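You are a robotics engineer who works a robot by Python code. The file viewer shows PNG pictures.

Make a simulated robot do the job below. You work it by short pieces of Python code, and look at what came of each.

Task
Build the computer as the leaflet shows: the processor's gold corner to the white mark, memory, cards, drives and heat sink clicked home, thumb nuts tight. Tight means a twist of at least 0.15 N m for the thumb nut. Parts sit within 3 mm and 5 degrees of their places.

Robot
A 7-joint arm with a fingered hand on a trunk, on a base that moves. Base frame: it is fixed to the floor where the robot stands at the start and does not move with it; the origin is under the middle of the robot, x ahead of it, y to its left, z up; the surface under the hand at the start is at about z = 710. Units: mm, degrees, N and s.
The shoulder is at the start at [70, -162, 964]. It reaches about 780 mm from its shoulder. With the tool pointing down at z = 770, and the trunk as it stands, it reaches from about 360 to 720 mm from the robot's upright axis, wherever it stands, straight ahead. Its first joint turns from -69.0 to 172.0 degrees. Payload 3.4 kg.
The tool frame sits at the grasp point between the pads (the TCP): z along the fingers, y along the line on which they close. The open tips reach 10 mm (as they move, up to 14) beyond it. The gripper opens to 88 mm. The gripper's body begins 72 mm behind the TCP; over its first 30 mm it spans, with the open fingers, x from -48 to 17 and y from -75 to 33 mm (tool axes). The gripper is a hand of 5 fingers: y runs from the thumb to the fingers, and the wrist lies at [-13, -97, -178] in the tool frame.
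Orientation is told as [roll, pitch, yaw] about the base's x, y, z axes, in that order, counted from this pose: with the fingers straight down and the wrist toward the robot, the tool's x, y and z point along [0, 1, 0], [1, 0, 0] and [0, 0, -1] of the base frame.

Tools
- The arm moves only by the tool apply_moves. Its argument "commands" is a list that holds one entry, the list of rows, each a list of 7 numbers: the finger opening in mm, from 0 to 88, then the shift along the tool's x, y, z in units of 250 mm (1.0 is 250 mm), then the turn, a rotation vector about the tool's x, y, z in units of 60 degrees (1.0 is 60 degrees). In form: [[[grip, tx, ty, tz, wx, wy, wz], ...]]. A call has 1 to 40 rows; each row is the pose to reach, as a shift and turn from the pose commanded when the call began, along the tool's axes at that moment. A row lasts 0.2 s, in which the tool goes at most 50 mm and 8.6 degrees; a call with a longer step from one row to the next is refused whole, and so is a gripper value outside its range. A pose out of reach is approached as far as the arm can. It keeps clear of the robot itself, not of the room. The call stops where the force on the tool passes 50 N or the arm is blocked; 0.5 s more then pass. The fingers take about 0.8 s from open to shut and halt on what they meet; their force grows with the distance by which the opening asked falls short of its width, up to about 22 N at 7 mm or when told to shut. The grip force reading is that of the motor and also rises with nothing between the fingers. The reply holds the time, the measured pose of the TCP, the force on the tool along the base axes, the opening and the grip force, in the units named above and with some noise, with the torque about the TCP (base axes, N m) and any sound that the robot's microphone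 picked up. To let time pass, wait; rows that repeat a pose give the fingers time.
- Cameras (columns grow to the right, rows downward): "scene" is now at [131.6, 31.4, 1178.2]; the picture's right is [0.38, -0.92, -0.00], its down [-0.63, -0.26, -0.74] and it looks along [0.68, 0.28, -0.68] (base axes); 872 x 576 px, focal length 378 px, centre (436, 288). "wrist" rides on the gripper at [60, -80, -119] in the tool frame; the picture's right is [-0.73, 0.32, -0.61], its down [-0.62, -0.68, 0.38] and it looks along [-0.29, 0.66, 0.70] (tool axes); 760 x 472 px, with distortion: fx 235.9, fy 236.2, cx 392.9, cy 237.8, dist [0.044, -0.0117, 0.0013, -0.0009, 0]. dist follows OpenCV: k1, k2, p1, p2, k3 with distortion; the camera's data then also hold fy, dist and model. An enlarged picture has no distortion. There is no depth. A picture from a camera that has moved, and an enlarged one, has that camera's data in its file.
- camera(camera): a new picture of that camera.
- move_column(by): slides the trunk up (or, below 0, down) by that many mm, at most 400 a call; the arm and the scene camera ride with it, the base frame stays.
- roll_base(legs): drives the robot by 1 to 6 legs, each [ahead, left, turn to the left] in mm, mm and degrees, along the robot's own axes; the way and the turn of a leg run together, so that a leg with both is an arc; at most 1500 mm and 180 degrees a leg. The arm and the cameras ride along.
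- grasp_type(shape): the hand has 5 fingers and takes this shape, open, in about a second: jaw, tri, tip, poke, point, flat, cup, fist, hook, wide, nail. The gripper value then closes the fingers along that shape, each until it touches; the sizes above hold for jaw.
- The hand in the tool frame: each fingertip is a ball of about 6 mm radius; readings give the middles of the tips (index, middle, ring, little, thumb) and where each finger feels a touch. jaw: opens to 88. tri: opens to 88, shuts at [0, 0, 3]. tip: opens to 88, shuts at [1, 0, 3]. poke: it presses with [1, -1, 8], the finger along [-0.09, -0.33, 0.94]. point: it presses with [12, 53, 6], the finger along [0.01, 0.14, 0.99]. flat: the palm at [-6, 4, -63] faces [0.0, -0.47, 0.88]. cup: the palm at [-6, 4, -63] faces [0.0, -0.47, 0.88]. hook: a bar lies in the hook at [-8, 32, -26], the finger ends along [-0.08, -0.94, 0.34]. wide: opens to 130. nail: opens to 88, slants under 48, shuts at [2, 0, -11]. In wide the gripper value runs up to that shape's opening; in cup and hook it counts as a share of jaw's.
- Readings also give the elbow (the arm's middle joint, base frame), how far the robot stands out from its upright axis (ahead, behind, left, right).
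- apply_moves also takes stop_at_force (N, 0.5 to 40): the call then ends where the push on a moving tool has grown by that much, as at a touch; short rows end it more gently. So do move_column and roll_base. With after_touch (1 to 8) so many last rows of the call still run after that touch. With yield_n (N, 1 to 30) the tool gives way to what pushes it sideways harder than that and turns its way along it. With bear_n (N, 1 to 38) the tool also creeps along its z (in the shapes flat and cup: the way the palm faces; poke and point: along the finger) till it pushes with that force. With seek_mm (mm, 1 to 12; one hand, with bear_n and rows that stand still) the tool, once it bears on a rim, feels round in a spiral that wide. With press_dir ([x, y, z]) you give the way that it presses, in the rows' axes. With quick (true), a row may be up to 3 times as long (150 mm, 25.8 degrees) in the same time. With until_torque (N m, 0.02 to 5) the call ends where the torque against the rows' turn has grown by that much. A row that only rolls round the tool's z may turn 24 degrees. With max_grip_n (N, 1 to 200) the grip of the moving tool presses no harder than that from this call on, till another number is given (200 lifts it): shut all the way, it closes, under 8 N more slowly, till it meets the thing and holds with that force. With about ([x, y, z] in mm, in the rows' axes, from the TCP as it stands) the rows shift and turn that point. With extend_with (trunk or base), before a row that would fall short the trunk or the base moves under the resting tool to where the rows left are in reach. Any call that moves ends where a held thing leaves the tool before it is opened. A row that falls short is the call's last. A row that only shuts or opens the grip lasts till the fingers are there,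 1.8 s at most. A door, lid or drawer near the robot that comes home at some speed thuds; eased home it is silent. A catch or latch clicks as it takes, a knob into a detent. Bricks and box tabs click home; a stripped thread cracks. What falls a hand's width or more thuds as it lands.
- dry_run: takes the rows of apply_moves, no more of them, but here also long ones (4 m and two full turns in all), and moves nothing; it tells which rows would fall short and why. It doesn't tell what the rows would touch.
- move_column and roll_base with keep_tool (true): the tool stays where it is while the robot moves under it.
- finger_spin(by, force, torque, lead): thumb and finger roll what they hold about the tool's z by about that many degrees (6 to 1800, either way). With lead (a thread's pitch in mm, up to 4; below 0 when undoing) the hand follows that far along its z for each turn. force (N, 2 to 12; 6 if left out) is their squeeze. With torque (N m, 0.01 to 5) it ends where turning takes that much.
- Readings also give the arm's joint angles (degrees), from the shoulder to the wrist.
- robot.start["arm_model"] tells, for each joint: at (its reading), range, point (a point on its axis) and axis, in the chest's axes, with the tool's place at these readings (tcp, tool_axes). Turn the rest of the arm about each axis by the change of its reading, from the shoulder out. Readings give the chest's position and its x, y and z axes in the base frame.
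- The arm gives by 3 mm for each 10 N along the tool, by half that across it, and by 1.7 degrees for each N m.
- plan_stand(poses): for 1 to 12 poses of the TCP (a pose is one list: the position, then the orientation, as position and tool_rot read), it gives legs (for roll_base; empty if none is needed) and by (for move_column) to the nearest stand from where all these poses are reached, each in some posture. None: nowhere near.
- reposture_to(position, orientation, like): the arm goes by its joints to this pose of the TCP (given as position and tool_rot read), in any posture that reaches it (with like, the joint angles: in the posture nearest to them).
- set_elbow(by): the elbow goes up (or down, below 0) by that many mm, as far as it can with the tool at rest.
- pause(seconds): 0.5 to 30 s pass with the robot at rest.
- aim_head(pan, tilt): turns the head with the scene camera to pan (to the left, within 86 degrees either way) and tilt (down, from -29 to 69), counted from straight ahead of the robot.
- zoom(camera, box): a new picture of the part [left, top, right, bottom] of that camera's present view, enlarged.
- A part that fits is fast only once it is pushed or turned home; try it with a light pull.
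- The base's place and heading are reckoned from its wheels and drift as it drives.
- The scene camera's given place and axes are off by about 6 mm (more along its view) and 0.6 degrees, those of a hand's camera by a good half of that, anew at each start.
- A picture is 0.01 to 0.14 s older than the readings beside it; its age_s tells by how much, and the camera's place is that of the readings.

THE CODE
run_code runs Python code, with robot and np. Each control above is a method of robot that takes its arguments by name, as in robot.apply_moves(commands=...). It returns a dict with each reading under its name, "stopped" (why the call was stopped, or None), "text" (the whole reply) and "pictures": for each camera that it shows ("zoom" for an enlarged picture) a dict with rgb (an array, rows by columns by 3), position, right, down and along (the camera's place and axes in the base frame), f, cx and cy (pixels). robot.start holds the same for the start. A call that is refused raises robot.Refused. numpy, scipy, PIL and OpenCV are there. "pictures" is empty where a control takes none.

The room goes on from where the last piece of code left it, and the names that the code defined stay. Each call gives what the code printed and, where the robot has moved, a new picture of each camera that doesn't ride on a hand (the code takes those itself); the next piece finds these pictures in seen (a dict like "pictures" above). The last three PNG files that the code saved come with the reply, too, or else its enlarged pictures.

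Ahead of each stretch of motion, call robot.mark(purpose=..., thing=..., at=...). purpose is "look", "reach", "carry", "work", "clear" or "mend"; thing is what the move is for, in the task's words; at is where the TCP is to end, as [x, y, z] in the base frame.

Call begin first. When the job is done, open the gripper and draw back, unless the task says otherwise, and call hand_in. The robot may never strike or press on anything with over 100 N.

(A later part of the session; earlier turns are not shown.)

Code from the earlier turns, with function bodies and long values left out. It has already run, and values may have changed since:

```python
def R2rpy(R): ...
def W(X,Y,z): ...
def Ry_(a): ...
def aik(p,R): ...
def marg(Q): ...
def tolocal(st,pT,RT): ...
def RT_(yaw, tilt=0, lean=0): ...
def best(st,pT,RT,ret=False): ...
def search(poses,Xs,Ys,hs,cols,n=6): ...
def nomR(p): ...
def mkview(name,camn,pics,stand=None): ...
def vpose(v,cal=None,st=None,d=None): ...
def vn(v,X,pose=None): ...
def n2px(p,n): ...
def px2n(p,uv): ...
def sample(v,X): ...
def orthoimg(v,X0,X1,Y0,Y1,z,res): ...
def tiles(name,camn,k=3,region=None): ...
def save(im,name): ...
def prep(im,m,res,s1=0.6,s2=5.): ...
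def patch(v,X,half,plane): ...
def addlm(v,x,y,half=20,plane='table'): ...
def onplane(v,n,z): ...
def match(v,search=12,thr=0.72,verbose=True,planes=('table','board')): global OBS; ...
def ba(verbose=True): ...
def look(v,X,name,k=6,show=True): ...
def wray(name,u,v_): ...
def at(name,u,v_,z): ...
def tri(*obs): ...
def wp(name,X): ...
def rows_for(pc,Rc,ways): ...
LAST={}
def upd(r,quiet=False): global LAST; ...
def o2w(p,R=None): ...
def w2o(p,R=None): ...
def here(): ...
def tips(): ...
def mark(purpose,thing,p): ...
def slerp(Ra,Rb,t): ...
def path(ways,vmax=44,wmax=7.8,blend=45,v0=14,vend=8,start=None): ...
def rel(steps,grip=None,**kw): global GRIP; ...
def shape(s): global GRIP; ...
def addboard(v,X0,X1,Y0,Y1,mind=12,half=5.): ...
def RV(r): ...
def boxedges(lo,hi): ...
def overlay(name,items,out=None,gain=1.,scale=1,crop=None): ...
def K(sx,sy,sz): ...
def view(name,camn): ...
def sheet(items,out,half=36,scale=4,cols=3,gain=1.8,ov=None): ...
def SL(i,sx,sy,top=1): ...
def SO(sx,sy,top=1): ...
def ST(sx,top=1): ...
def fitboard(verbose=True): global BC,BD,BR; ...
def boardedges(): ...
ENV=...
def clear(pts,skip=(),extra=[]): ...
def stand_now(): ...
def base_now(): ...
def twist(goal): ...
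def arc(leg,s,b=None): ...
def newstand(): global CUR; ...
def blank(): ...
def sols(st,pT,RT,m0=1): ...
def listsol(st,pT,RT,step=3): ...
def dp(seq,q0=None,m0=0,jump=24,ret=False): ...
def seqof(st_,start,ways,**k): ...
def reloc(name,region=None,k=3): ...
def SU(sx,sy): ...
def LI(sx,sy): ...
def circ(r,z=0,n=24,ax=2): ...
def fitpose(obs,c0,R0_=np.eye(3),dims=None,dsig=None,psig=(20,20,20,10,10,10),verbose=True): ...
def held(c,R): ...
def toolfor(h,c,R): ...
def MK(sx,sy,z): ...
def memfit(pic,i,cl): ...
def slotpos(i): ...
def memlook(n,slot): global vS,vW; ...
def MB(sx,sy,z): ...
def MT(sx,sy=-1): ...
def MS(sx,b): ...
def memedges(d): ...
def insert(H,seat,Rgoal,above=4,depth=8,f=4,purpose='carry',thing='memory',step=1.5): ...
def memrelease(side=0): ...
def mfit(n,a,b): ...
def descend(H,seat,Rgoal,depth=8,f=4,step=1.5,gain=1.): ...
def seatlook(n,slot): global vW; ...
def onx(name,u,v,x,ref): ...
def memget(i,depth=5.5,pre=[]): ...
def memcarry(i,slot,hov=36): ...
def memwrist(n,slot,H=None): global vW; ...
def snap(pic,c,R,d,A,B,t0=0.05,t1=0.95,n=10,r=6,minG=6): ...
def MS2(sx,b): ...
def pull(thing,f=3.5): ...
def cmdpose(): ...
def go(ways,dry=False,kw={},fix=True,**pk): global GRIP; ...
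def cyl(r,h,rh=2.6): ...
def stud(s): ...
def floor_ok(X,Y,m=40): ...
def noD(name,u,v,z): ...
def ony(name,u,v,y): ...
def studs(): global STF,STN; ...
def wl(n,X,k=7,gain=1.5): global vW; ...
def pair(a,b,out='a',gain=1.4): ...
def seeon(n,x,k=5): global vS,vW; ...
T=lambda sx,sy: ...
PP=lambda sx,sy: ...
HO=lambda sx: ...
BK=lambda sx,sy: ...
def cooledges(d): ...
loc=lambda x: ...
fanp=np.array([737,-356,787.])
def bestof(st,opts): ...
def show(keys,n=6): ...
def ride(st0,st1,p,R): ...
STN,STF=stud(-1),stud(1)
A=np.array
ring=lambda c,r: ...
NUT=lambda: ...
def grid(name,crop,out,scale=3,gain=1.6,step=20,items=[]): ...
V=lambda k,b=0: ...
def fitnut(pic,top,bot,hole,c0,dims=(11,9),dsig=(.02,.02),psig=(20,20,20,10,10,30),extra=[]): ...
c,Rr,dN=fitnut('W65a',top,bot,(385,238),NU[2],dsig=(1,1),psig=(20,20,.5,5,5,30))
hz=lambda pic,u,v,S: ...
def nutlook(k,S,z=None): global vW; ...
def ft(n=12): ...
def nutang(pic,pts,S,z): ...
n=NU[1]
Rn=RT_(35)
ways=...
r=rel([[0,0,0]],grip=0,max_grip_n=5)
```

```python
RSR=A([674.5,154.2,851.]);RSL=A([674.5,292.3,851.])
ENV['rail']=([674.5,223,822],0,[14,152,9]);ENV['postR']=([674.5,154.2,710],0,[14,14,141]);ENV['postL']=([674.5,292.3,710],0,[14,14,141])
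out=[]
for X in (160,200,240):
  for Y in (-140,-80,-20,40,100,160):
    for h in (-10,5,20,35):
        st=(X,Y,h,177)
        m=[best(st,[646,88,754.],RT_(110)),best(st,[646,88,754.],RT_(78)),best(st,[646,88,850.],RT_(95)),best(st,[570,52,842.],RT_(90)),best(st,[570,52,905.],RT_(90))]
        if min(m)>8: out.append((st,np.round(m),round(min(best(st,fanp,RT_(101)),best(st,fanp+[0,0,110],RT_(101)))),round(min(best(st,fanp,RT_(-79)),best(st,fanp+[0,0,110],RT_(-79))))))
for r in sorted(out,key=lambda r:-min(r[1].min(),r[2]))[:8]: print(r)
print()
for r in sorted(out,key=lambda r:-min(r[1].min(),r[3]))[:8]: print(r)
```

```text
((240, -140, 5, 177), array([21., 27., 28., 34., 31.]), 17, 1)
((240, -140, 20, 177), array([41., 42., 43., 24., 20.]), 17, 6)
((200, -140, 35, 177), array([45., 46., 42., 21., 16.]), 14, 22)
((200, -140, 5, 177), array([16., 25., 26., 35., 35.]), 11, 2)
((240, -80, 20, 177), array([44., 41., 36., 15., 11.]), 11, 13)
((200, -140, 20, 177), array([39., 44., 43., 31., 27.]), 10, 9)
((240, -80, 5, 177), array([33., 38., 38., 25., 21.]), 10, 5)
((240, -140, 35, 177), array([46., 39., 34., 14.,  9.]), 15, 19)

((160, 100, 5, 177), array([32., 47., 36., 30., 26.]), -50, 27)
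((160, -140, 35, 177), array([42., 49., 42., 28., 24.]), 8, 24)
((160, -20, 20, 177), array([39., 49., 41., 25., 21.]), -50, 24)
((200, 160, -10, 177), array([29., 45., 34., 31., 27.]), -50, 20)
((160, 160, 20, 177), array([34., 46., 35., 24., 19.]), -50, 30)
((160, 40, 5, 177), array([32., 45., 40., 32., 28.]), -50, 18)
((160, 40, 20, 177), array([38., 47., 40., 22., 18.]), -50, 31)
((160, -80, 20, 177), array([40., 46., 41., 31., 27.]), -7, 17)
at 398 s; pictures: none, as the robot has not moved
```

```python
st0=stand_now();F=(235,-130,15,177);leg=twist(F[:3]);p0,R_=here()
for tgt,yw in [(A([400,500,885.]),85),(A([390,540,885.]),95),(A([420,470,885.]),85)]:
    ways=[(p0+[0,0,50],R_),(tgt,RT_(yw))]
    rd=[ride(st0,tuple(arc(leg,s))+(177,),tgt,RT_(yw)) for s in np.linspace(0,1,21)]
    a=rd[-1];w2=[(A([648,70,872.]),RT_(96)),(A([650,88,830.]),RT_(96)),(STF+[0,0,18],RT_(96))]
    print(tgt,[np.round(x[0][:2]).tolist() for x in rd[::4]],R2rpy(a[1]),clear(rd),round(dp(seqof(st0,here(),ways)+seqof(F,a,w2),A(LAST['joint angles']))),clear(path(w2,start=a,blend=15)))
print(leg,[np.round(arc(leg,s)) for s in (.25,.5,.75,1)])
```

```text
[400. 500. 885.] [[399.0, 502.0], [491.0, 368.0], [564.0, 223.0], [619.0, 70.0], [653.0, -89.0], [666.0, -251.0]] [ 0.  0. 48.] {} 12 {'postR': (16, 15), 'cooler': (17, 3), 'rail': (16, 15), 'holder': (26, 7), 's2': (22, 11), 's3': (22, 12), 's1': (38, 11), 's4': (37, 12)}
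[390. 540. 885.] [[389.0, 542.0], [486.0, 409.0], [565.0, 264.0], [624.0, 111.0], [664.0, -49.0], [682.0, -213.0]] [ 0.  0. 58.] {} 17 {'postR': (16, 15), 'cooler': (17, 3), 'rail': (16, 15), 'holder': (26, 7), 's2': (22, 11), 's3': (22, 12), 's1': (38, 11), 's4': (37, 12)}
[420. 470. 885.] [[419.0, 472.0], [506.0, 335.0], [576.0, 189.0], [626.0, 35.0], [655.0, -125.0], [664.0, -287.0]] [ 0.  0. 48.] {} 13 {'postR': (16, 15), 'cooler': (17, 3), 'rail': (16, 15), 'holder': (26, 7), 's2': (22, 11), 's3': (22, 12), 's1': (38, 11), 's4': (37, 12)}
[-48.25065906895714, -539.501011050019, -37.03928198255235] [array([ 73., 238.,  43.]), array([147., 125.,  34.]), array([201.,   1.,  24.]), array([ 235., -130.,   15.])]
at 398 s; pictures: none, as the robot has not moved
```

```python
tgt=A([390,540,885.]);mark('carry','thumb nut',STF+[0,0,5])
r=go([(p0+[0,0,50],R_),(tgt,RT_(100))],v0=8,blend=30);print(r['fingertips'])
leg=twist(F[:3]);r=robot.roll_base(legs=[leg]);newstand();upd(r)
r=upd(robot.aim_head(pan=-8,tilt=54))
vS=reloc('S80',(0,120,872,576));blank()
```

```text
t400.9 p [390.1 540.  884.3] rpy [ -0.3  -0.1 100.1] F [-0.4  0.4  0.2] M [-0.03, 0.01, -0.03] w 19.2 gf 4.1 q [48, 74, -59, 125, 75, -51, 0] | touch: [[1.6, 8.7, 2.8], -, -, -, [-0.4, -11.2, 2.8]] ; joints allow a turn about the tool's z of: [50.0, -180.0]
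[[-0.1, 12.8, 3.4], [-7.0, -1.6, -48.3], [-20.6, -4.6, -53.3], [-31.3, -5.4, -59.2], [0.2, -16.4, 1.8]]
t404.4 p [ 681.7 -222.6  884.8] rpy [-0.3  0.  62.5] F [ 0.8  0.2 -1.3] M [-0.01, 0.01, 0.02] w 19.2 gf 5.1 q [48, 74, -59, 125, 76, -51, -1] | touch: [[1.6, 8.5, 2.4], -, -, -, [0.4, -10.7, 1.7]]
t405.9 p [ 681.3 -225.1  884.5] rpy [-0.2  0.  62.4] F [ 0.4  0.7 -0.3] M [0.02, -0.02, 0.01] w 19.2 gf 4.7 q [48, 74, -59, 125, 76, -51, -1] | touch: [[1.2, 8.9, 3.1], -, -, -, [-0.3, -10.1, 2.2]]
S80 matched 31 ('median', array([-1.3, -3.6]), 'sd', array([5.2, 2.2]))
S80 matched 76 ('median', array([-0.,  0.]), 'sd', array([0. , 0.1]))
scene [-1.39, -3.55, -2.01, 0.08, -0.22, 0.08] sd [0.18, 0.27, 0.41, 0.03, 0.03, 0.03]
wrist [2.4, -1.28, -5.95, -0.07, -0.03, -0.14] sd [0.26, 0.19, 0.3, 0.02, 0.02, 0.02]
{'table': (np.float64(709.83), [0.4]), 'board': (np.float64(725.8), [0.4])} {6: [13.73, -4.25, -19.86], 7: [13.22, -7.95, -19.02]}
  W76 18 med 0.3 d [0.26, -0.02, 0.15, -0.0, -0.02, -0.06]
  W77 17 med 0.2 d [-0.14, -0.67, 0.27, 0.02, -0.05, 0.03]
  W78 1 med 0.1 d [0.0, -0.04, -0.01, 0.01, -0.0, 0.01]
  S80 76 med 0.1 d [-0.0, -0.01, -0.01, -0.0, 0.0, -0.0]
base [ 233.  -132.1   14.6] tool [ 684.  -219.   884.5] [-0.2  0.  63.3]
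at 406 s; pictures: scene, n.png
```

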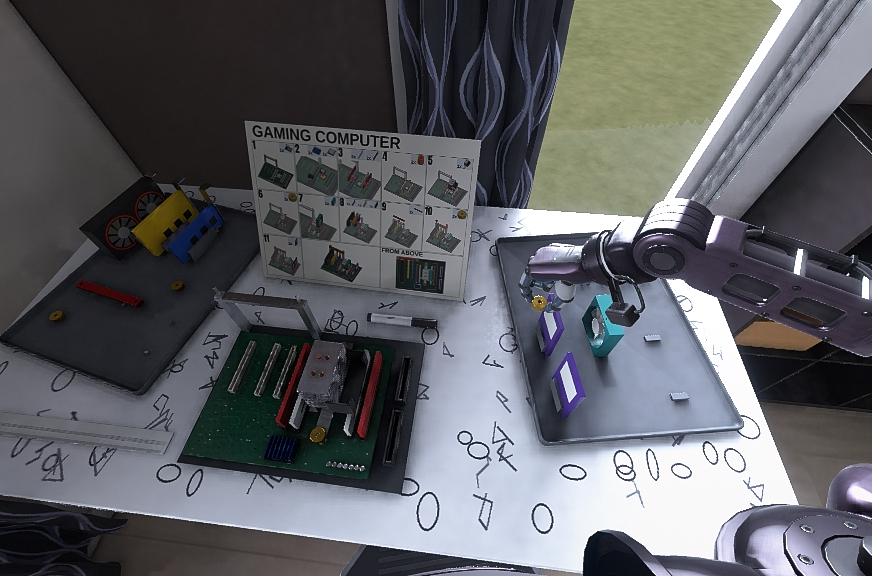

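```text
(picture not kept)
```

```python
for nm,x,k in [('S80nut',STN-[0,0,8],10),('S80fan',[737,-356,755],6),('S80d2',[613,-284,765],6),('S80d1',[722,-263,765],6),('S80pci',[610,225,730],6),('S80rail',[672,222,810],6),('S80dsl',[570,-25,725],5),('S80cool',[570,70,800],6),('S80c1',[880,520,770],6),('S80c2',[880,640,770],6)]:
    look(vS,np.array(x,float),nm,k,False)
STN,STF=stud(-1),stud(1);print(STN,STF)
Rq=RT_(96);hov=STF+[0,1.4,12+6]
ways=[(A([655,40,868.]),RT_(94)),(A([651,88,835.]),Rq),(hov+[0,0,15],Rq),(hov,Rq)]
print(clear(path(ways,blend=22,vend=4)))
mark('carry','thumb nut',STF+[0,0,4])
r=go(ways,blend=22,vend=4);print(r['fingertips'])
vW=tiles('W81','wrist',3,(0,0,500,472));match(vW,search=4);_=ba(False);print(np.round(vW['d'],2));look(vW,STF+[0,0,5],'W81a',7,False)
grid('W81a',(200,70,580,350),'a',2.6,1.9,items=[(STF,np.eye(3),circ(1.5)),(STF*[1,1,0]+[0,0,742.3],np.eye(3),circ(2.5))]);overlay('S80nut',[],'b',1.4)
```

```text
[493.9  88.5 755. ] [646.3  88.1 755. ]
{'postR': (15, 15), 'rail': (15, 15), 'cooler': (17, 3), 'holder': (25, 7), 's2': (21, 11), 's3': (23, 12), 's1': (37, 11), 's4': (38, 12)}
t408.8 p [645.9  89.4 774.4] rpy [ 0.  -0.2 96. ] F [ 0.4  0.9 -1. ] M [-0.01, 0.01, 0.0] w 19.2 gf 4.8 q [54, 16, -75, 86, 67, -55, -20] | touch: [[0.5, 9.1, 2.6], -, -, -, [0.3, -10.9, 2.0]] ; joints allow a turn about the tool's z of: [60.0, -60.0]
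[[-0.1, 12.8, 3.4], [-7.0, -1.6, -48.3], [-20.6, -4.6, -53.3], [-31.3, -5.4, -59.2], [0.2, -16.4, 1.8]]
W81 matched 15 ('median', array([0.5, 1.2]), 'sd', array([0.2, 0.5]))
[-0.3  0.2  0.2  0.  -0.1 -0. ]
at 409 s; pictures: scene, a.png, b.png
```

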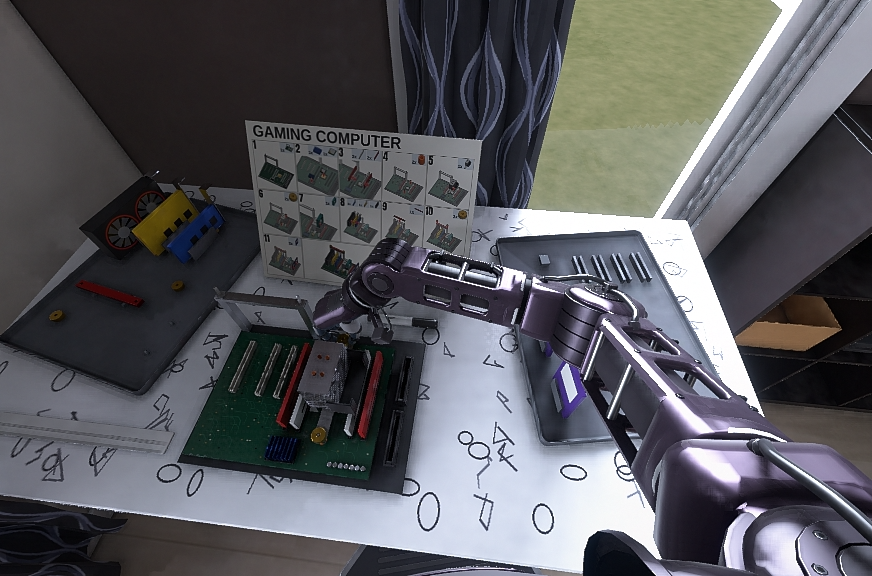

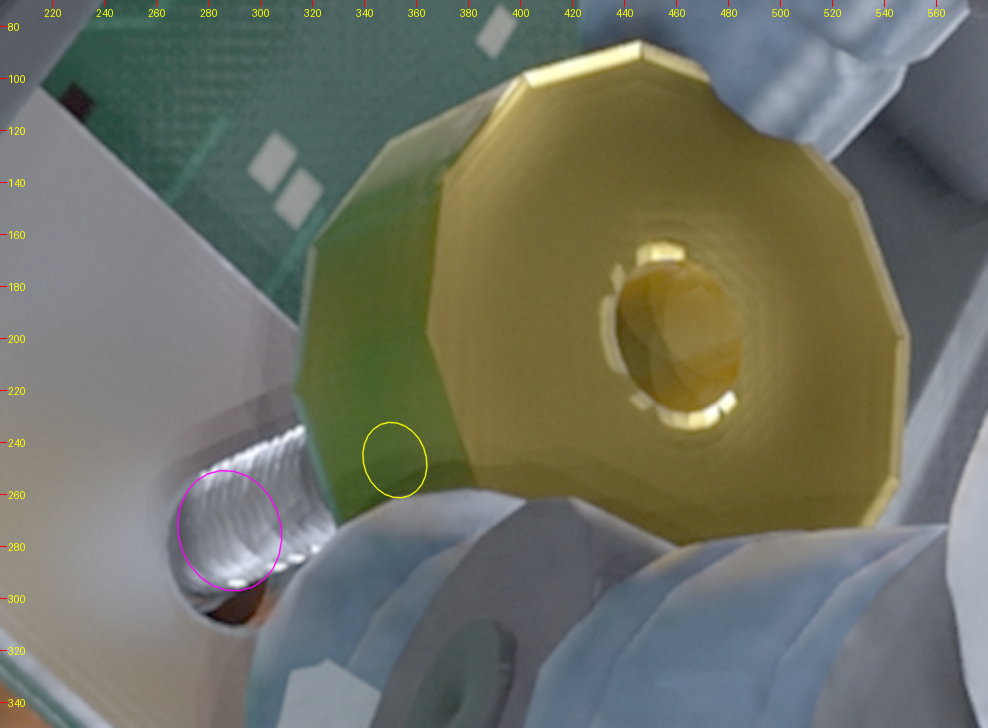

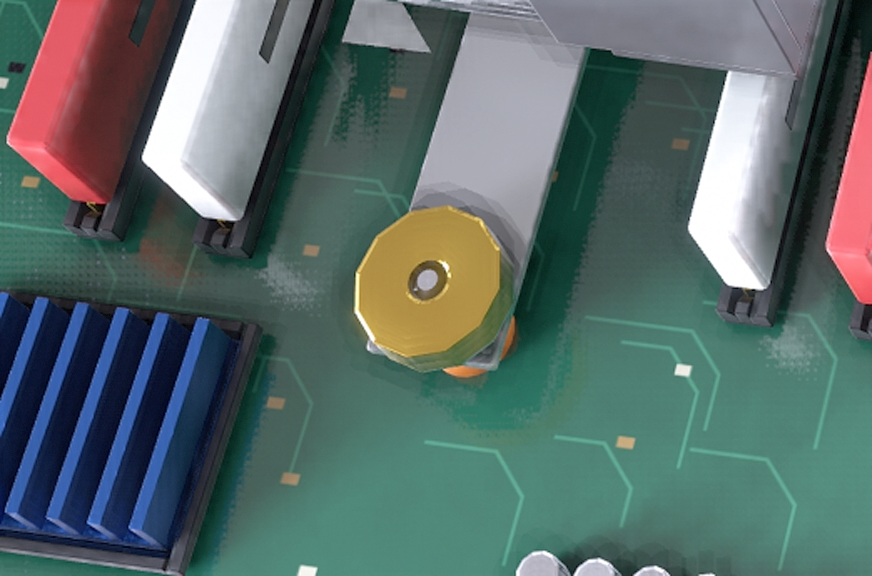

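```python
p,R=here();n1=p+R@[0,-1.5,0]
top={0:(400,98),1:(446,85),3:(529,144),4:(550,198),5:(546,256),10:(364,197),11:(370,138)};bot={0:(349,124),11:(318,164),10:(312,219)}
c,Rr,_=fitnut('W81a',top,bot,(459,199),n1,dims=dN);print('in tool',R.T@(c-p),'axis',Rr[:,2]*57.3,'bottom-stud',c-Rr[:,2]*12-STF,cmdpose(),p)
vS=tiles('S81','scene',3,(0,280,560,576));match(vS,search=4);_=ba(False);look(vS,c,'S81a',12,False)
grid('S81a',(330,190,550,380),'a',3.5,1.6,items=[(c,Rr,circ(11.1,0,12)+circ(3))])
```

```text
c [645.9  87.9 774.5] rot [0.02, 0.59, 1.15] dims [11.1  8.9] sd [0.31, 0.57, 0.82, 0.8, 0.69, 0.45, 0.02, 0.02] res [0.3 0.7 0.2 0.8 0.5 0.3 0.1 0.2 0.6 0.8 0.9]
in tool [ 0.1 -1.4 -0.1] axis [ 0.6 -0.  57.3] bottom-stud [-0.5 -0.2  7.6] [646.3  89.4 773.1] [645.8  89.3 774.4]
S81 matched 69 ('median', array([-0.1, -0.1]), 'sd', array([0.1, 0.1]))
at 409 s; pictures: scene, a.png
```

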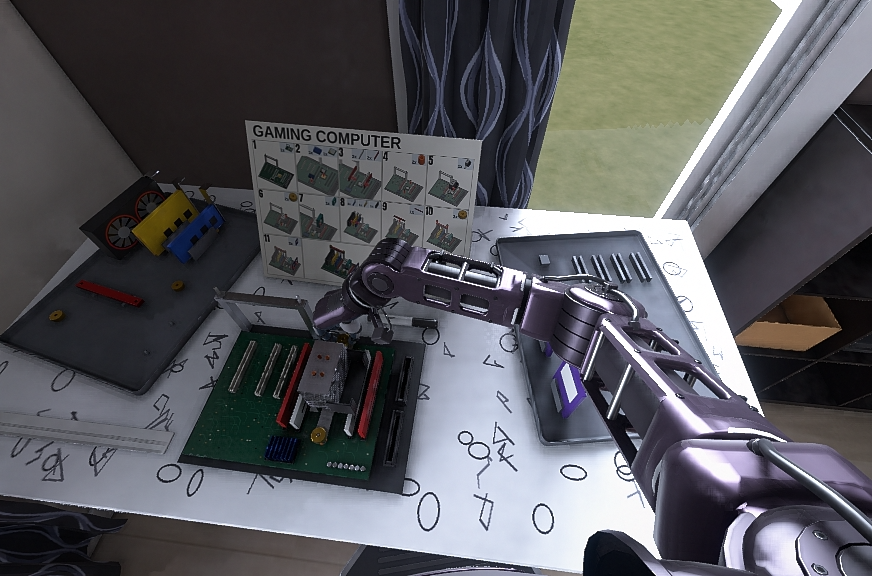

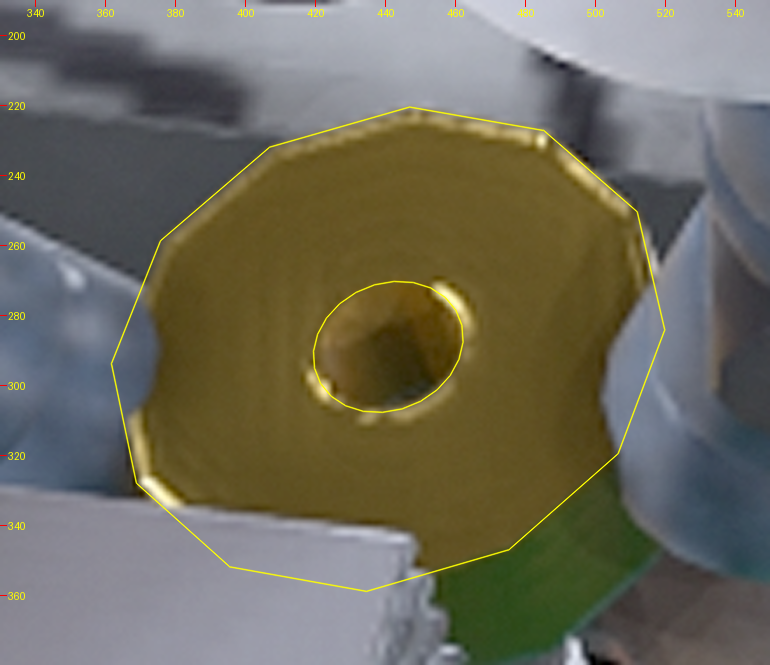

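```python
HN=held(c,np.eye(3));mark('carry','thumb nut',STF+[0,0,3])
r=rel([[.1,.1,-2],[.1,.1,-4],[.1,.1,-6]]+[[.1,.1,-z] for z in np.arange(7.2,21,1.2)],stop_at_force=2.5)
p,R=here();n1=p+R@HN[0];print('nut top',n1,r['fingertips'])
nutlook(82,STF,757.7)
```

```text
t412.3 p [645.6  89.5 757.3] rpy [ 0.  -0.2 96. ] F [ 1.5 -0.2  1.7] M [-0.01, 0.01, -0.01] w 18.0 gf 4.5 q [52, 15, -75, 83, 66, -53, -22] | touch: [[0.2, 9.3, 3.2], -, -, -, [0.4, -10.5, 1.9]] ; joints allow a turn about the tool's z of: [60.0, -60.0] ; stopped in row 15: the force on the tool changed by as much as was asked; the commanded pose now lies on the row's line, as far along as the tool got
nut top [645.7  88.1 757.4] [[1.6, 13.0, 3.0], [-7.0, -1.6, -48.3], [-21.3, -4.2, -54.0], [-31.3, -5.4, -59.2], [0.2, -16.4, 1.8]]
W82 matched 7 ('median', array([-1. ,  0.9]), 'sd', array([0.5, 0.6]))
at 412 s; pictures: scene, a.png
```

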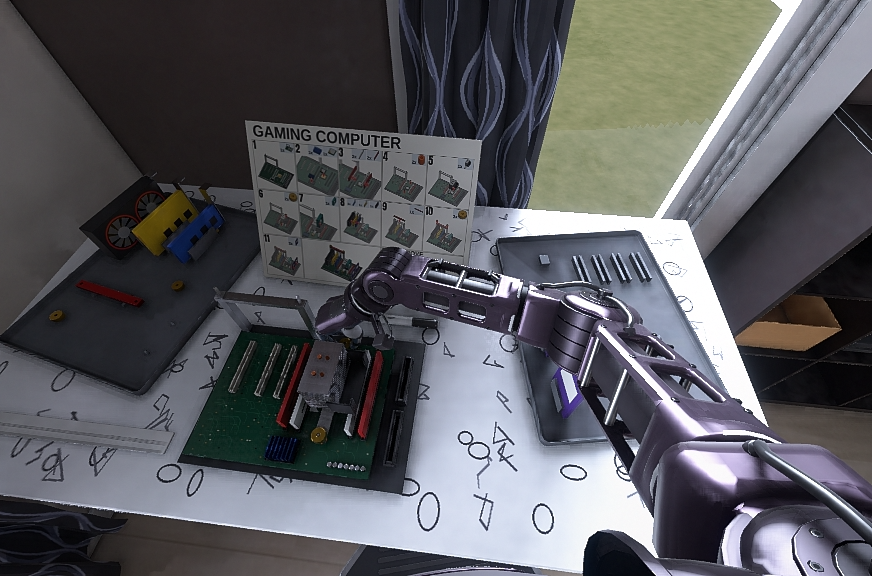

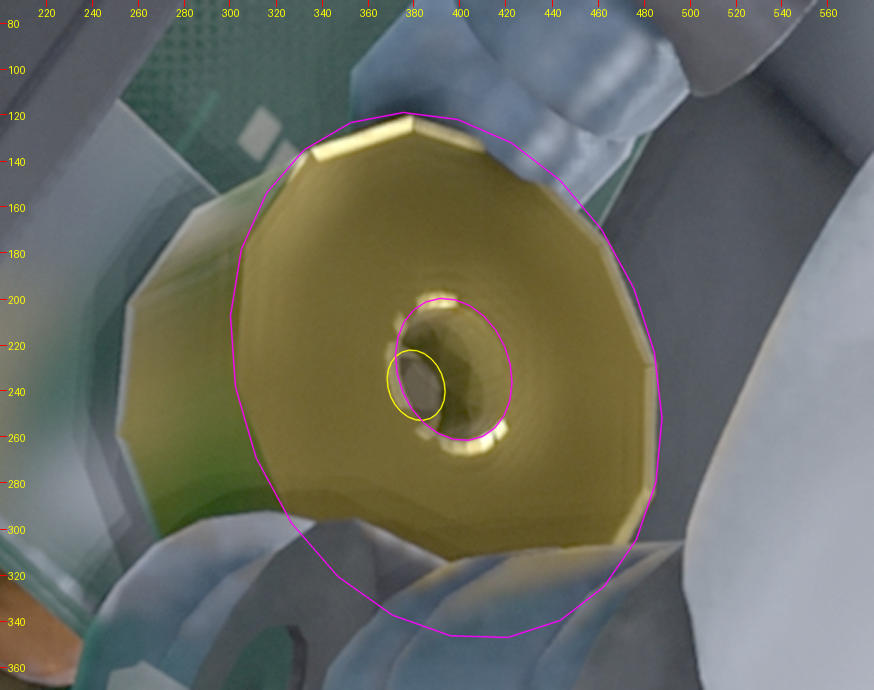

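```python
mark('work','thumb nut',STF*[1,1,0]+[0,0,754])
for i in range(2):
    r=upd(robot.finger_spin(by=1800,force=6,torque=0.07,lead=0.85));print(r['fingertips'])
    if r['stopped']: break
nutlook(83,STF,754.3)
```

```text
t471.6 p [645.3  89.7 753.8] rpy [ 0.  -0.2 96. ] F [-0.8 -0.1  0.7] M [0.01, 0.01, -0.02] w 25.4 gf 0.1 q [52, 15, -75, 83, 66, -53, -22] | fingers rolled: 1273.0 ; strokes: 30
[[0.1, 18.1, 4.7], [-7.4, -1.1, -41.9], [-20.4, -4.3, -47.9], [-31.5, -6.5, -53.3], [1.4, -20.6, 1.8]]
t492.2 p [642.6  89.9 753.4] rpy [-0.2 -0.5 94.7] F [ 0.4 -0.3  0.6] M [-0.01, 0.03, -0.03] w 37.0 gf 0.0 q [51, 15, -75, 84, 64, -53, -19] | touch: [[-0.1, 35.9, -11.6], -, -, -, -] ; fingers rolled: 156.0 ; strokes: 4 ; stopped: the twist at the wrist rose to the torque asked for
[[0.0, 24.0, 2.6], [-7.5, -3.1, -38.8], [-21.6, -5.9, -45.9], [-31.6, -5.5, -52.5], [-0.5, -24.8, 2.8]]
W83 matched 5 ('median', array([-1.7,  2.8]), 'sd', array([0.4, 1. ]))
at 492 s; pictures: scene, a.png
```

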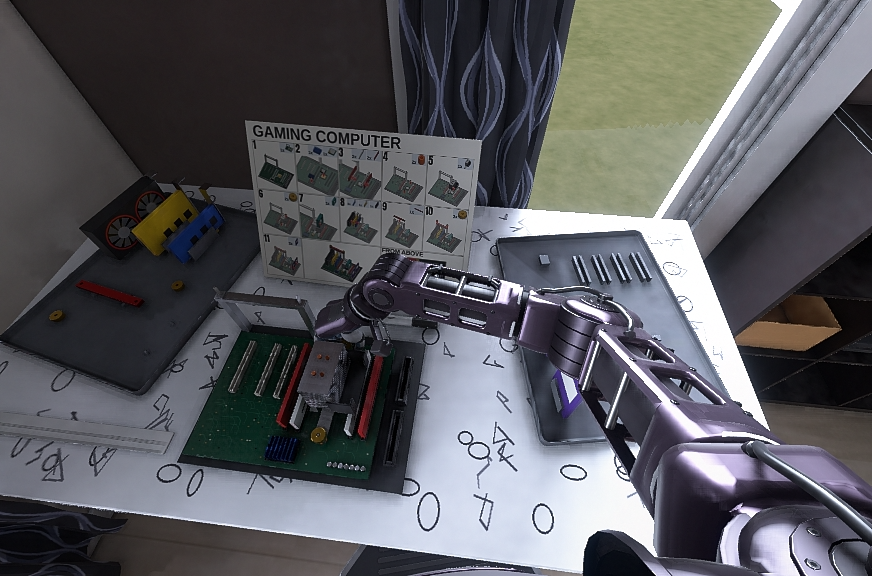

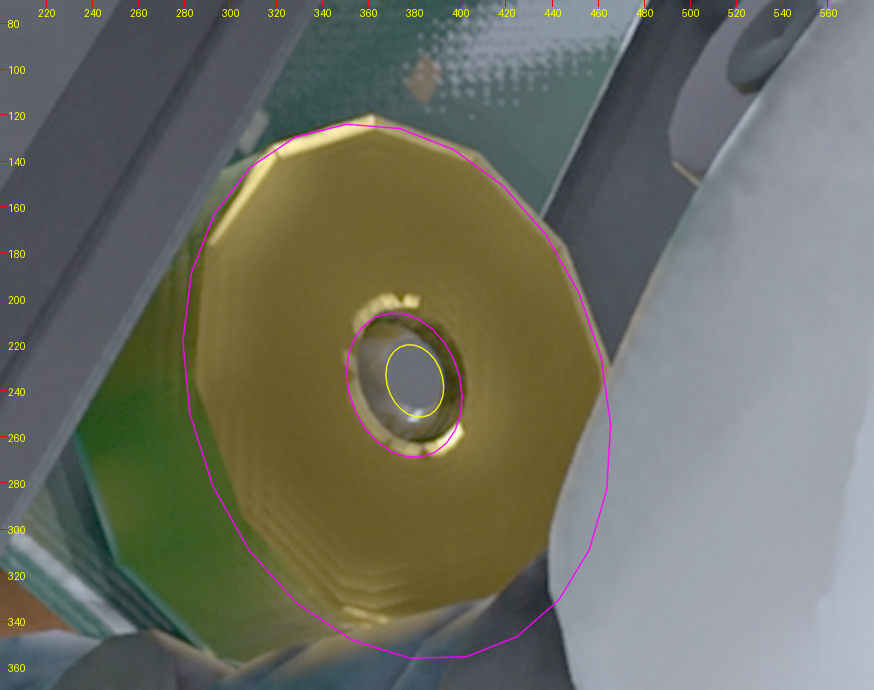

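```python
mark('work','thumb nut',STF*[1,1,0]+[0,0,753])
go([(A([646.3,88,762.]),RT_(99),33),(A([646.5,88,779.]),RT_(110),33)],blend=5,vend=6,v0=6)
shape('tri')
r=go([(A([646.3,88,775.]),RT_(112),40),(A([646.3,87.5,768.]),RT_(112),32),(A([646.3,88,753.]),RT_(112),31)],blend=2,vend=4,v0=3,vmax=6);print(r['fingertips'])
r=rel([[0,0,0]],grip=0,max_grip_n=16);print(r['fingertips'])
def tighten(nmax=3,goal=.21):
    for i in range(nmax):
        r=rel([[0,0,0,0,0,-a] for a in (2.5,5,7.5,10)],until_torque=0.22,max_grip_n=16);print(r['fingertips'][0],r['fingertips'][1],r['fingertips'][4])
        if r['stopped'] or r['wrist_torque'][2]>goal or np.linalg.norm(r['wrist_force'])>7: break
    return r
if np.linalg.norm(r['wrist_force'])<4: r=tighten()
nutlook(84,STF,754.3)
```

```text
t493.6 p [647.3  89.1 780. ] rpy [  0.3   0.  110. ] F [-0.1  0.  -0.3] M [0.01, 0.02, -0.02] w 31.3 gf 0.0 q [56, 13, -74, 79, 79, -60, -40] | joints allow a turn about the tool's z of: [80.0, -50.0]
t494.5 p [647.1  88.9 779.8] rpy [  0.5   0.1 109.8] F [-0.2 -0.5  0. ] M [-0.02, 0.02, -0.02] w 80.4 gf 0.0 q [56, 13, -74, 79, 79, -60, -40] | 
[[6.4, 49.3, 1.7], [-7.9, 46.6, 3.4], [-21.6, -5.9, -45.9], [-31.6, -5.5, -52.5], [0.1, -49.4, 2.7]]
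t496.0 p [647.1  86.7 755. ] rpy [ -0.1  -0.2 111.8] F [ 2.1 -1.7  3. ] M [0.14, 0.05, -0.05] w 32.5 gf 0.2 q [54, 12, -74, 74, 80, -59, -46] | touch: [-, [-6.1, 40.0, -9.3], -, -, -] ; joints allow a turn about the tool's z of: [80.0, -50.0]
[[7.8, 20.7, 3.1], [-7.2, 19.8, 1.8], [-21.9, -5.8, -47.1], [-31.6, -5.5, -52.5], [0.3, -21.9, 1.7]]
t497.5 p [646.7  88.3 752.5] rpy [  0.1   0.  111.9] F [-1.6  1.1  0.2] M [0.04, 0.02, 0.03] w 9.9 gf 11.2 q [54, 12, -74, 74, 80, -59, -46] | mean force: [-0.15, 0.3, 0.63] ; touch: [[6.5, 8.2, 3.4], [-5.9, 9.5, 4.2], -, -, [0.0, -10.2, 1.4]] ; joints allow a turn about the tool's z of: [80.0, -50.0]
[[7.3, 8.7, 3.5], [-7.7, 9.9, 4.7], [-20.4, -6.1, -49.9], [-29.9, -6.3, -55.7], [0.4, -12.2, 2.1]]
t498.8 p [647.   88.2 752.5] rpy [ -0.1  -0.1 102.5] F [-1.  -1.3  0.5] M [-0.03, -0.01, 0.05] w 6.7 gf 16.1 q [52, 14, -75, 79, 72, -55, -33] | touch: [[7.5, 7.3, 2.5], [-7.7, 8.1, 4.3], -, -, [-2.5, -10.0, 2.7]] ; joints allow a turn about the tool's z of: [70.0, -60.0]
[6.7, 6.8, 2.6] [-7.9, 7.7, 3.2] [-2.4, -10.1, 2.4]
t500.1 p [646.7  87.9 753. ] rpy [-0.3 -0.1 92.3] F [-1.9  0.7  4.9] M [0.24, 0.1, 0.1] w 5.0 gf 15.4 q [51, 16, -76, 85, 62, -52, -16] | joints allow a turn about the tool's z of: [60.0, -70.0]
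[6.7, 6.8, 2.6] [-8.6, 9.3, 4.1] [-4.8, -10.3, 2.6]
t501.5 p [647.4  88.1 754.4] rpy [-0.  -0.1 82.6] F [-0.1  1.1 -0.3] M [-0.06, -0.03, 0.04] w 2.2 gf 10.8 q [49, 16, -74, 89, 51, -54, -1] | touch: [[6.5, 7.7, 4.4], [-9.6, 8.2, 5.5], -, -, [-3.2, -9.3, 1.4]] ; joints allow a turn about the tool's z of: [50.0, -80.0]
[7.3, 6.6, 3.9] [-9.3, 8.5, 5.6] [-3.7, -9.3, 1.7]
W84 matched 2 ('median', array([-0.8,  2.1]), 'sd', array([0.1, 1.2]))
at 502 s; pictures: scene, a.png
```

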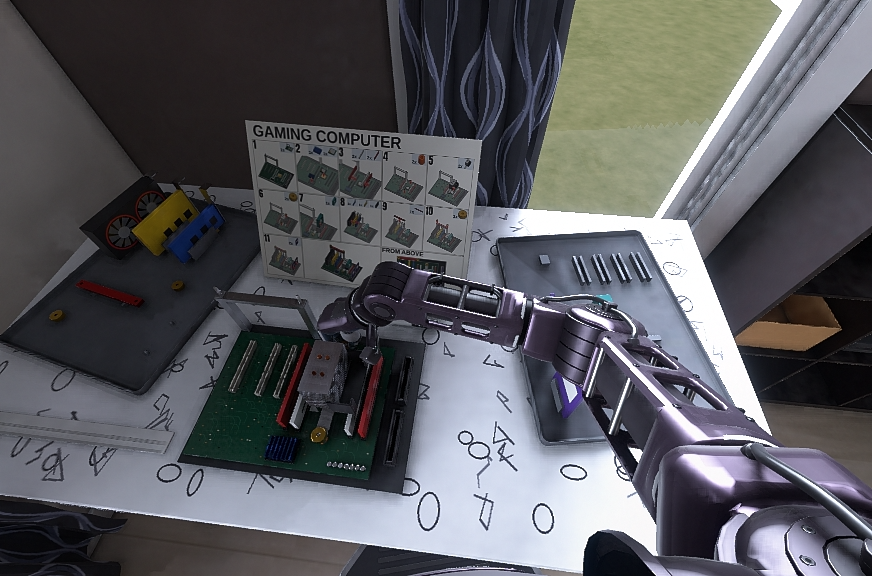

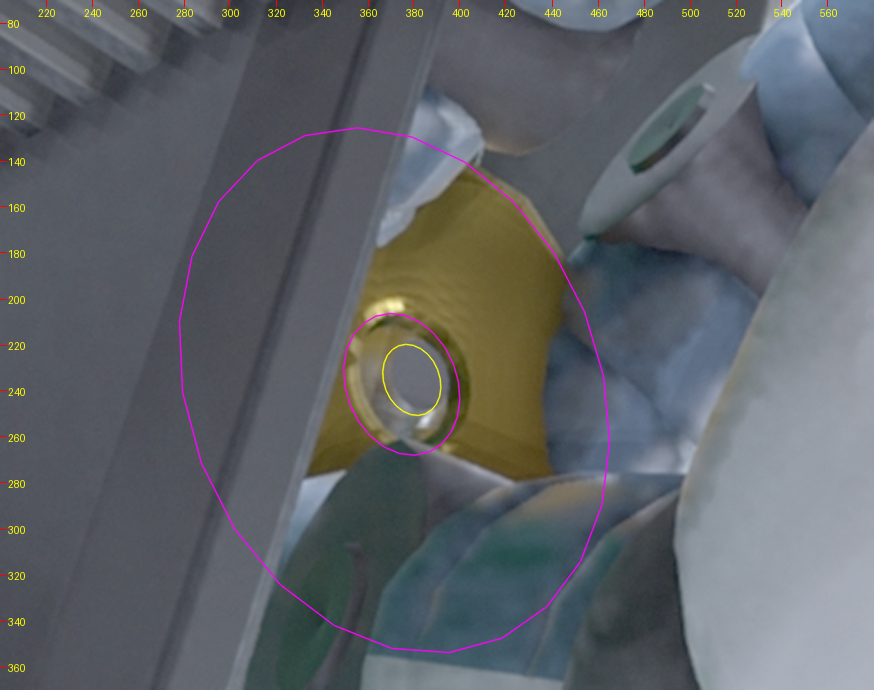

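```python
mark('mend','thumb nut',here()[0])
r=rel([[0,0,0]],grip=27);print(r['fingertips'])
nutlook(85,STF,754.3)
look(vW,STF+[0,5,5],'W85b',3,False);overlay('W85b',[],'b',1.6)
```

```text
t502.8 p [648.5  87.6 752.9] rpy [-0.2  0.2 82.1] F [0.6 0.1 0.8] M [0.03, 0.02, 0.0] w 27.7 gf 0.0 q [49, 16, -74, 89, 51, -54, 0] | mean force: [0.84, -0.3, 0.34] ; joints allow a turn about the tool's z of: [50.0, -80.0]
[[7.0, 19.8, 2.4], [-8.3, 19.9, 3.1], [-21.2, -6.1, -46.9], [-30.9, -7.1, -52.4], [0.0, -20.2, 3.4]]
W85 matched 4 ('median', array([-0.4,  0.9]), 'sd', array([0.4, 0.8]))
at 503 s; pictures: scene, a.png, b.png
```

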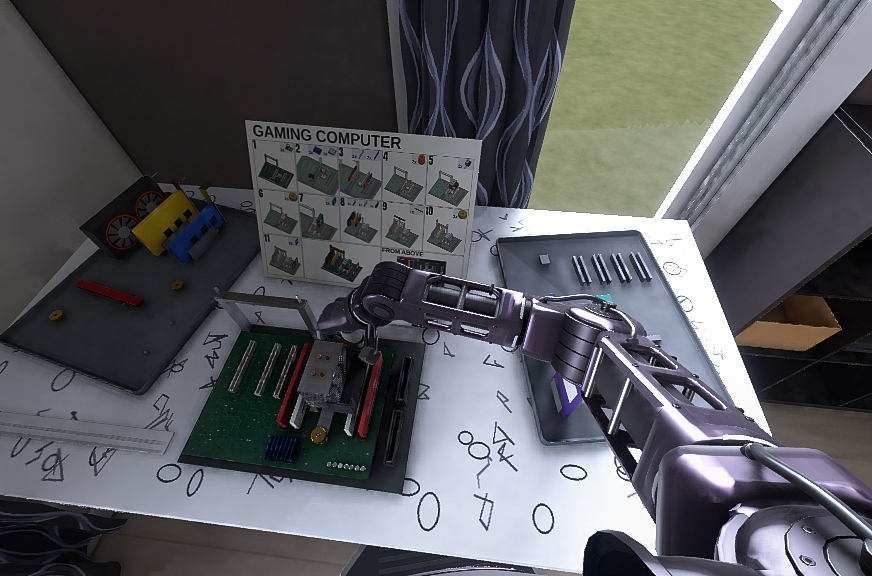

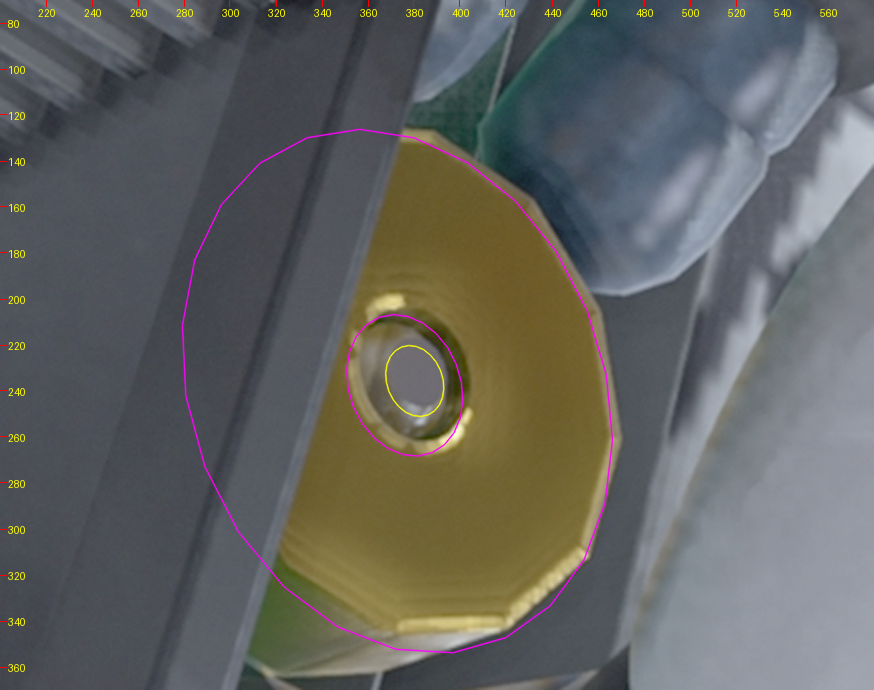

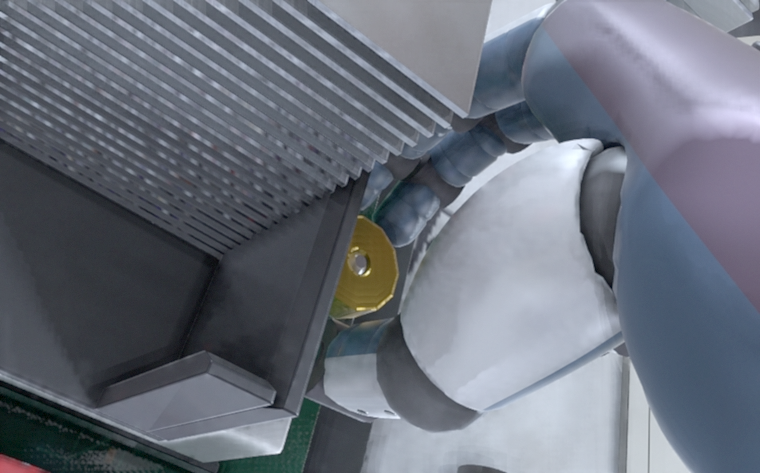

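```python
c83=hz('W83a',377,233,STF);c85=hz('W85a',378,233,STF);print(c83,c85)
def nutang2(pic,pts,hole,z=754.3):
    return nutang(pic,pts,at(pic,*hole,z),z)
print('83',nutang2('W83a',[(362,120),(408,136),(447,177),(319,133),(291,176)],(377,233)))
print('85',nutang2('W85a',[(388,126),(431,156),(460,201),(470,261),(456,313),(421,344),(372,345)],(378,233)))
print('84',nutang2('W84a',[(403,142),(428,153)],(378,233)))
look(vW,STF,'W85c',12,False);overlay('W85c',[],'a',1.8)
```

```text
[646.1  88.2 754.7] [646.1  88.3 754.8]
83 (np.float64(8.5), array([8.3, 8.5, 8.4, 8.1, 9.1]))
85 (np.float64(13.2), array([11.2, 11.8, 14.4, 13.4, 13.5, 14.3, 13.8]))
84 (np.float64(7.4), array([ 0.4, 14.3]))
at 503 s; pictures: a.png
```

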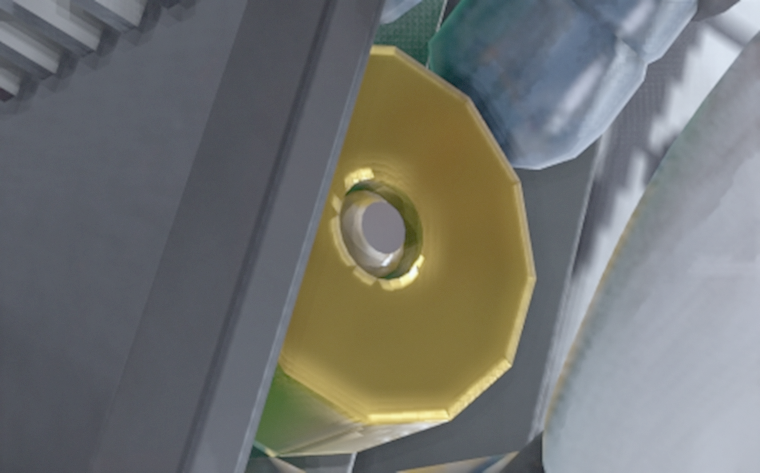

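```python
mark('work','thumb nut',STF*[1,1,0]+[0,0,753])
r=go([(A([646.1,88.0,753.3]),RT_(108),27)],wmax=8,vend=20,v0=25);print(r['fingertips'])
r=rel([[0,0,0]],grip=0,max_grip_n=12);print(r['fingertips'])
def tighten(nmax=3,goal=.21,g=14,step=9):
    for i in range(nmax):
        r=rel([[0,0,0,0,0,-a] for a in np.linspace(0,step,4)[1:]],until_torque=0.22,max_grip_n=g);print(r['fingertips'][0],r['fingertips'][1],r['fingertips'][4])
        if r['stopped'] or r['wrist_torque'][2]>goal or np.linalg.norm(r['wrist_force'])>7: break
    return r
if np.linalg.norm(r['wrist_force'])<4: r=tighten(g=13)
nutlook(86,STF,754.3)
```

```text
t504.4 p [647.4  87.8 754.1] rpy [ -0.   -0.1 108.1] F [ 0.2  0.3 -1. ] M [0.02, 0.0, -0.01] w 27.4 gf 0.1 q [54, 13, -76, 77, 78, -56, -40] | joints allow a turn about the tool's z of: [80.0, -50.0]
[[7.3, 18.8, 3.8], [-8.3, 19.9, 3.1], [-21.2, -6.1, -46.9], [-30.9, -7.1, -52.4], [0.0, -20.2, 3.4]]
t505.9 p [647.   86.7 753.9] rpy [  0.   -0.2 108.1] F [-0.2 -1.1 -0.3] M [0.02, 0.0, 0.01] w 15.5 gf 8.5 q [54, 13, -76, 77, 78, -56, -40] | mean force: [-0.11, 0.19, -0.1] ; touch: [[4.4, 8.4, 2.6], [-6.2, 10.3, 3.1], -, -, [-1.5, -9.7, 2.7]] ; joints allow a turn about the tool's z of: [80.0, -50.0]
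[[7.5, 11.8, 2.4], [-6.5, 12.6, 2.8], [-20.2, -5.8, -51.6], [-29.9, -6.6, -56.0], [-0.4, -14.4, 2.2]]
t507.0 p [646.6  87.1 753.9] rpy [ 0.2 -0.4 99.1] F [-2.4 -1.5  0.3] M [0.03, 0.02, 0.09] w 14.3 gf 12.9 q [54, 15, -77, 81, 71, -52, -26] | touch: [[4.9, 7.7, 2.7], [-7.4, 10.2, 3.6], -, -, [-1.0, -9.8, 2.2]] ; joints allow a turn about the tool's z of: [70.0, -60.0]
[8.1, 11.3, 2.5] [-7.3, 13.9, 3.5] [-0.9, -14.0, 1.8]
t508.0 p [646.   87.  754.6] rpy [ 0.  -0.3 90.2] F [-3.  -1.5 -0.2] M [0.02, 0.0, 0.1] w 13.3 gf 12.8 q [52, 16, -77, 86, 60, -51, -12] | touch: [[4.2, 9.3, 3.0], [-6.4, 10.7, 3.2], -, -, [-1.8, -9.9, 2.4]] ; joints allow a turn about the tool's z of: [60.0, -70.0]
[7.6, 11.0, 2.9] [-8.2, 13.1, 2.9] [-3.4, -13.1, 2.6]
t509.0 p [646.1  87.  754.4] rpy [-0.1 -0.3 81.3] F [-1.8 -2.1  0.6] M [-0.02, 0.02, 0.14] w 13.9 gf 13.0 q [50, 16, -76, 89, 50, -53, 2] | touch: [[5.8, 8.0, 3.1], [-6.3, 10.7, 3.2], -, -, [-2.6, -9.1, 1.9]] ; joints allow a turn about the tool's z of: [50.0, -80.0]
[8.5, 10.0, 3.4] [-8.2, 13.1, 2.9] [-3.4, -13.1, 2.6]
W86 matched 4 ('median', array([-0.9,  0.4]), 'sd', array([0.2, 0.9]))
at 509 s; pictures: scene, a.png
```

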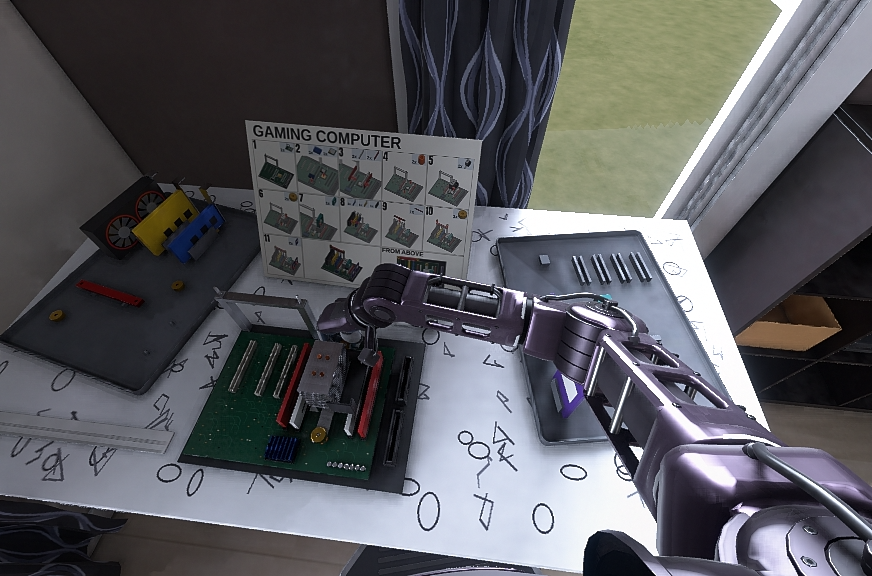

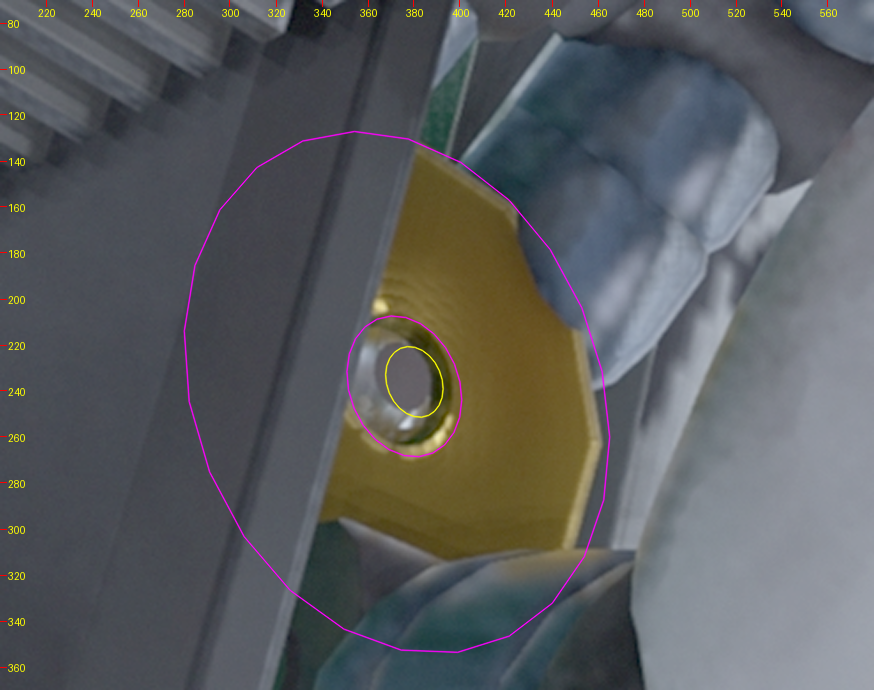

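```python
def stroke(S,z,y0,turn,g=14,tq=0.22,op=27):
    rel([[0,0,0]],grip=op)
    go([(A([S[0],S[1],z]),RT_(y0),op)],wmax=8,vend=20,v0=25)
    r=rel([[0,0,0]],grip=0,max_grip_n=12)
    if np.linalg.norm(r['wrist_force'])>5: return r
    n=int(np.ceil(turn/3.5))
    r=rel([[0,0,0,0,0,-a] for a in np.linspace(0,turn,n+1)[1:]],until_torque=tq,max_grip_n=g);print(r['fingertips'][0],r['fingertips'][1],r['fingertips'][4]);return r
for i in range(2):
    r=stroke([646.2,88.2],753.3,108,28)
    if r['stopped'] or r['wrist_torque'][2]>0.2 or np.linalg.norm(r['wrist_force'])>6: break
nutlook(87,STF,754.3)
```

```text
t510.3 p [647.1  89.  752.9] rpy [-0.1 -0.2 81.1] F [-0.5  0.3 -0.4] M [0.01, -0.0, -0.03] w 29.0 gf 0.1 q [50, 16, -76, 89, 50, -53, 2] | mean force: [-0.96, -0.25, -0.25] ; joints allow a turn about the tool's z of: [50.0, -80.0]
t511.9 p [646.   88.6 753.2] rpy [  0.   -0.2 108.1] F [-0.1 -0.2  0.3] M [0.02, 0.03, -0.01] w 29.0 gf 0.2 q [55, 13, -77, 77, 79, -55, -40] | joints allow a turn about the tool's z of: [80.0, -50.0]
t513.1 p [645.9  88.5 753. ] rpy [ -0.   -0.1 108. ] F [-0.5 -0.7  0.5] M [0.04, 0.02, 0.0] w 16.6 gf 9.3 q [55, 13, -77, 77, 79, -55, -40] | mean force: [-0.58, 0.46, 0.18] ; touch: [[5.4, 8.5, 3.0], [-5.9, 10.7, 2.4], -, -, [-0.9, -9.9, 1.9]] ; joints allow a turn about the tool's z of: [80.0, -50.0]
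t515.8 p [645.5  88.7 752.9] rpy [ 0.1 -0.3 80.6] F [-4.3 -1.3  0.5] M [0.02, 0.03, 0.15] w 14.6 gf 13.6 q [50, 17, -77, 89, 50, -52, 4] | touch: [[5.3, 8.9, 2.2], [-6.0, 11.3, 3.2], -, -, [-1.2, -9.2, 2.0]] ; joints allow a turn about the tool's z of: [50.0, -80.0]
[8.3, 10.1, 2.0] [-8.0, 14.7, 2.8] [-1.8, -13.1, 1.3]
t517.6 p [646.   88.8 753.5] rpy [ 0.1 -0.3 80.2] F [1.  1.3 0.3] M [-0.03, 0.01, -0.02] w 29.6 gf 0.1 q [50, 17, -77, 90, 50, -52, 4] | mean force: [-1.12, -0.63, -0.17] ; joints allow a turn about the tool's z of: [50.0, -80.0]
t519.0 p [646.   87.7 752.9] rpy [  0.1   0.3 108.2] F [1.  0.7 0.6] M [0.01, 0.01, -0.04] w 29.0 gf 0.0 q [56, 13, -79, 77, 80, -54, -40] | touch: [-, [-4.5, 39.6, -11.8], -, -, -] ; joints allow a turn about the tool's z of: [80.0, -50.0]
t520.2 p [645.3  88.1 753.2] rpy [  0.1   0.3 108.2] F [-3.1  1.4  0.2] M [-0.01, -0.15, -0.03] w 11.7 gf 4.4 q [56, 13, -79, 77, 80, -54, -39] | mean force: [-0.02, -0.06, 0.8] ; joints allow a turn about the tool's z of: [80.0, -50.0]
t522.5 p [641.   90.4 753.9] rpy [ 0.2  0.  79.9] F [-10.7   7.    0.2] M [0.03, 0.06, 0.01] w 0.3 gf 14.3 q [51, 16, -79, 90, 49, -52, 7] | touch: [[2.7, 0.2, 2.1], [-6.0, 9.3, 4.0], -, -, -] ; joints allow a turn about the tool's z of: [50.0, -80.0]
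[4.7, 1.7, 2.9] [-5.4, 9.0, 3.9] [4.4, -1.2, -0.1]
W87 matched 6 ('median', array([-0. , -2.9]), 'sd', array([0.6, 0.7]))
at 523 s; pictures: scene, a.png
```

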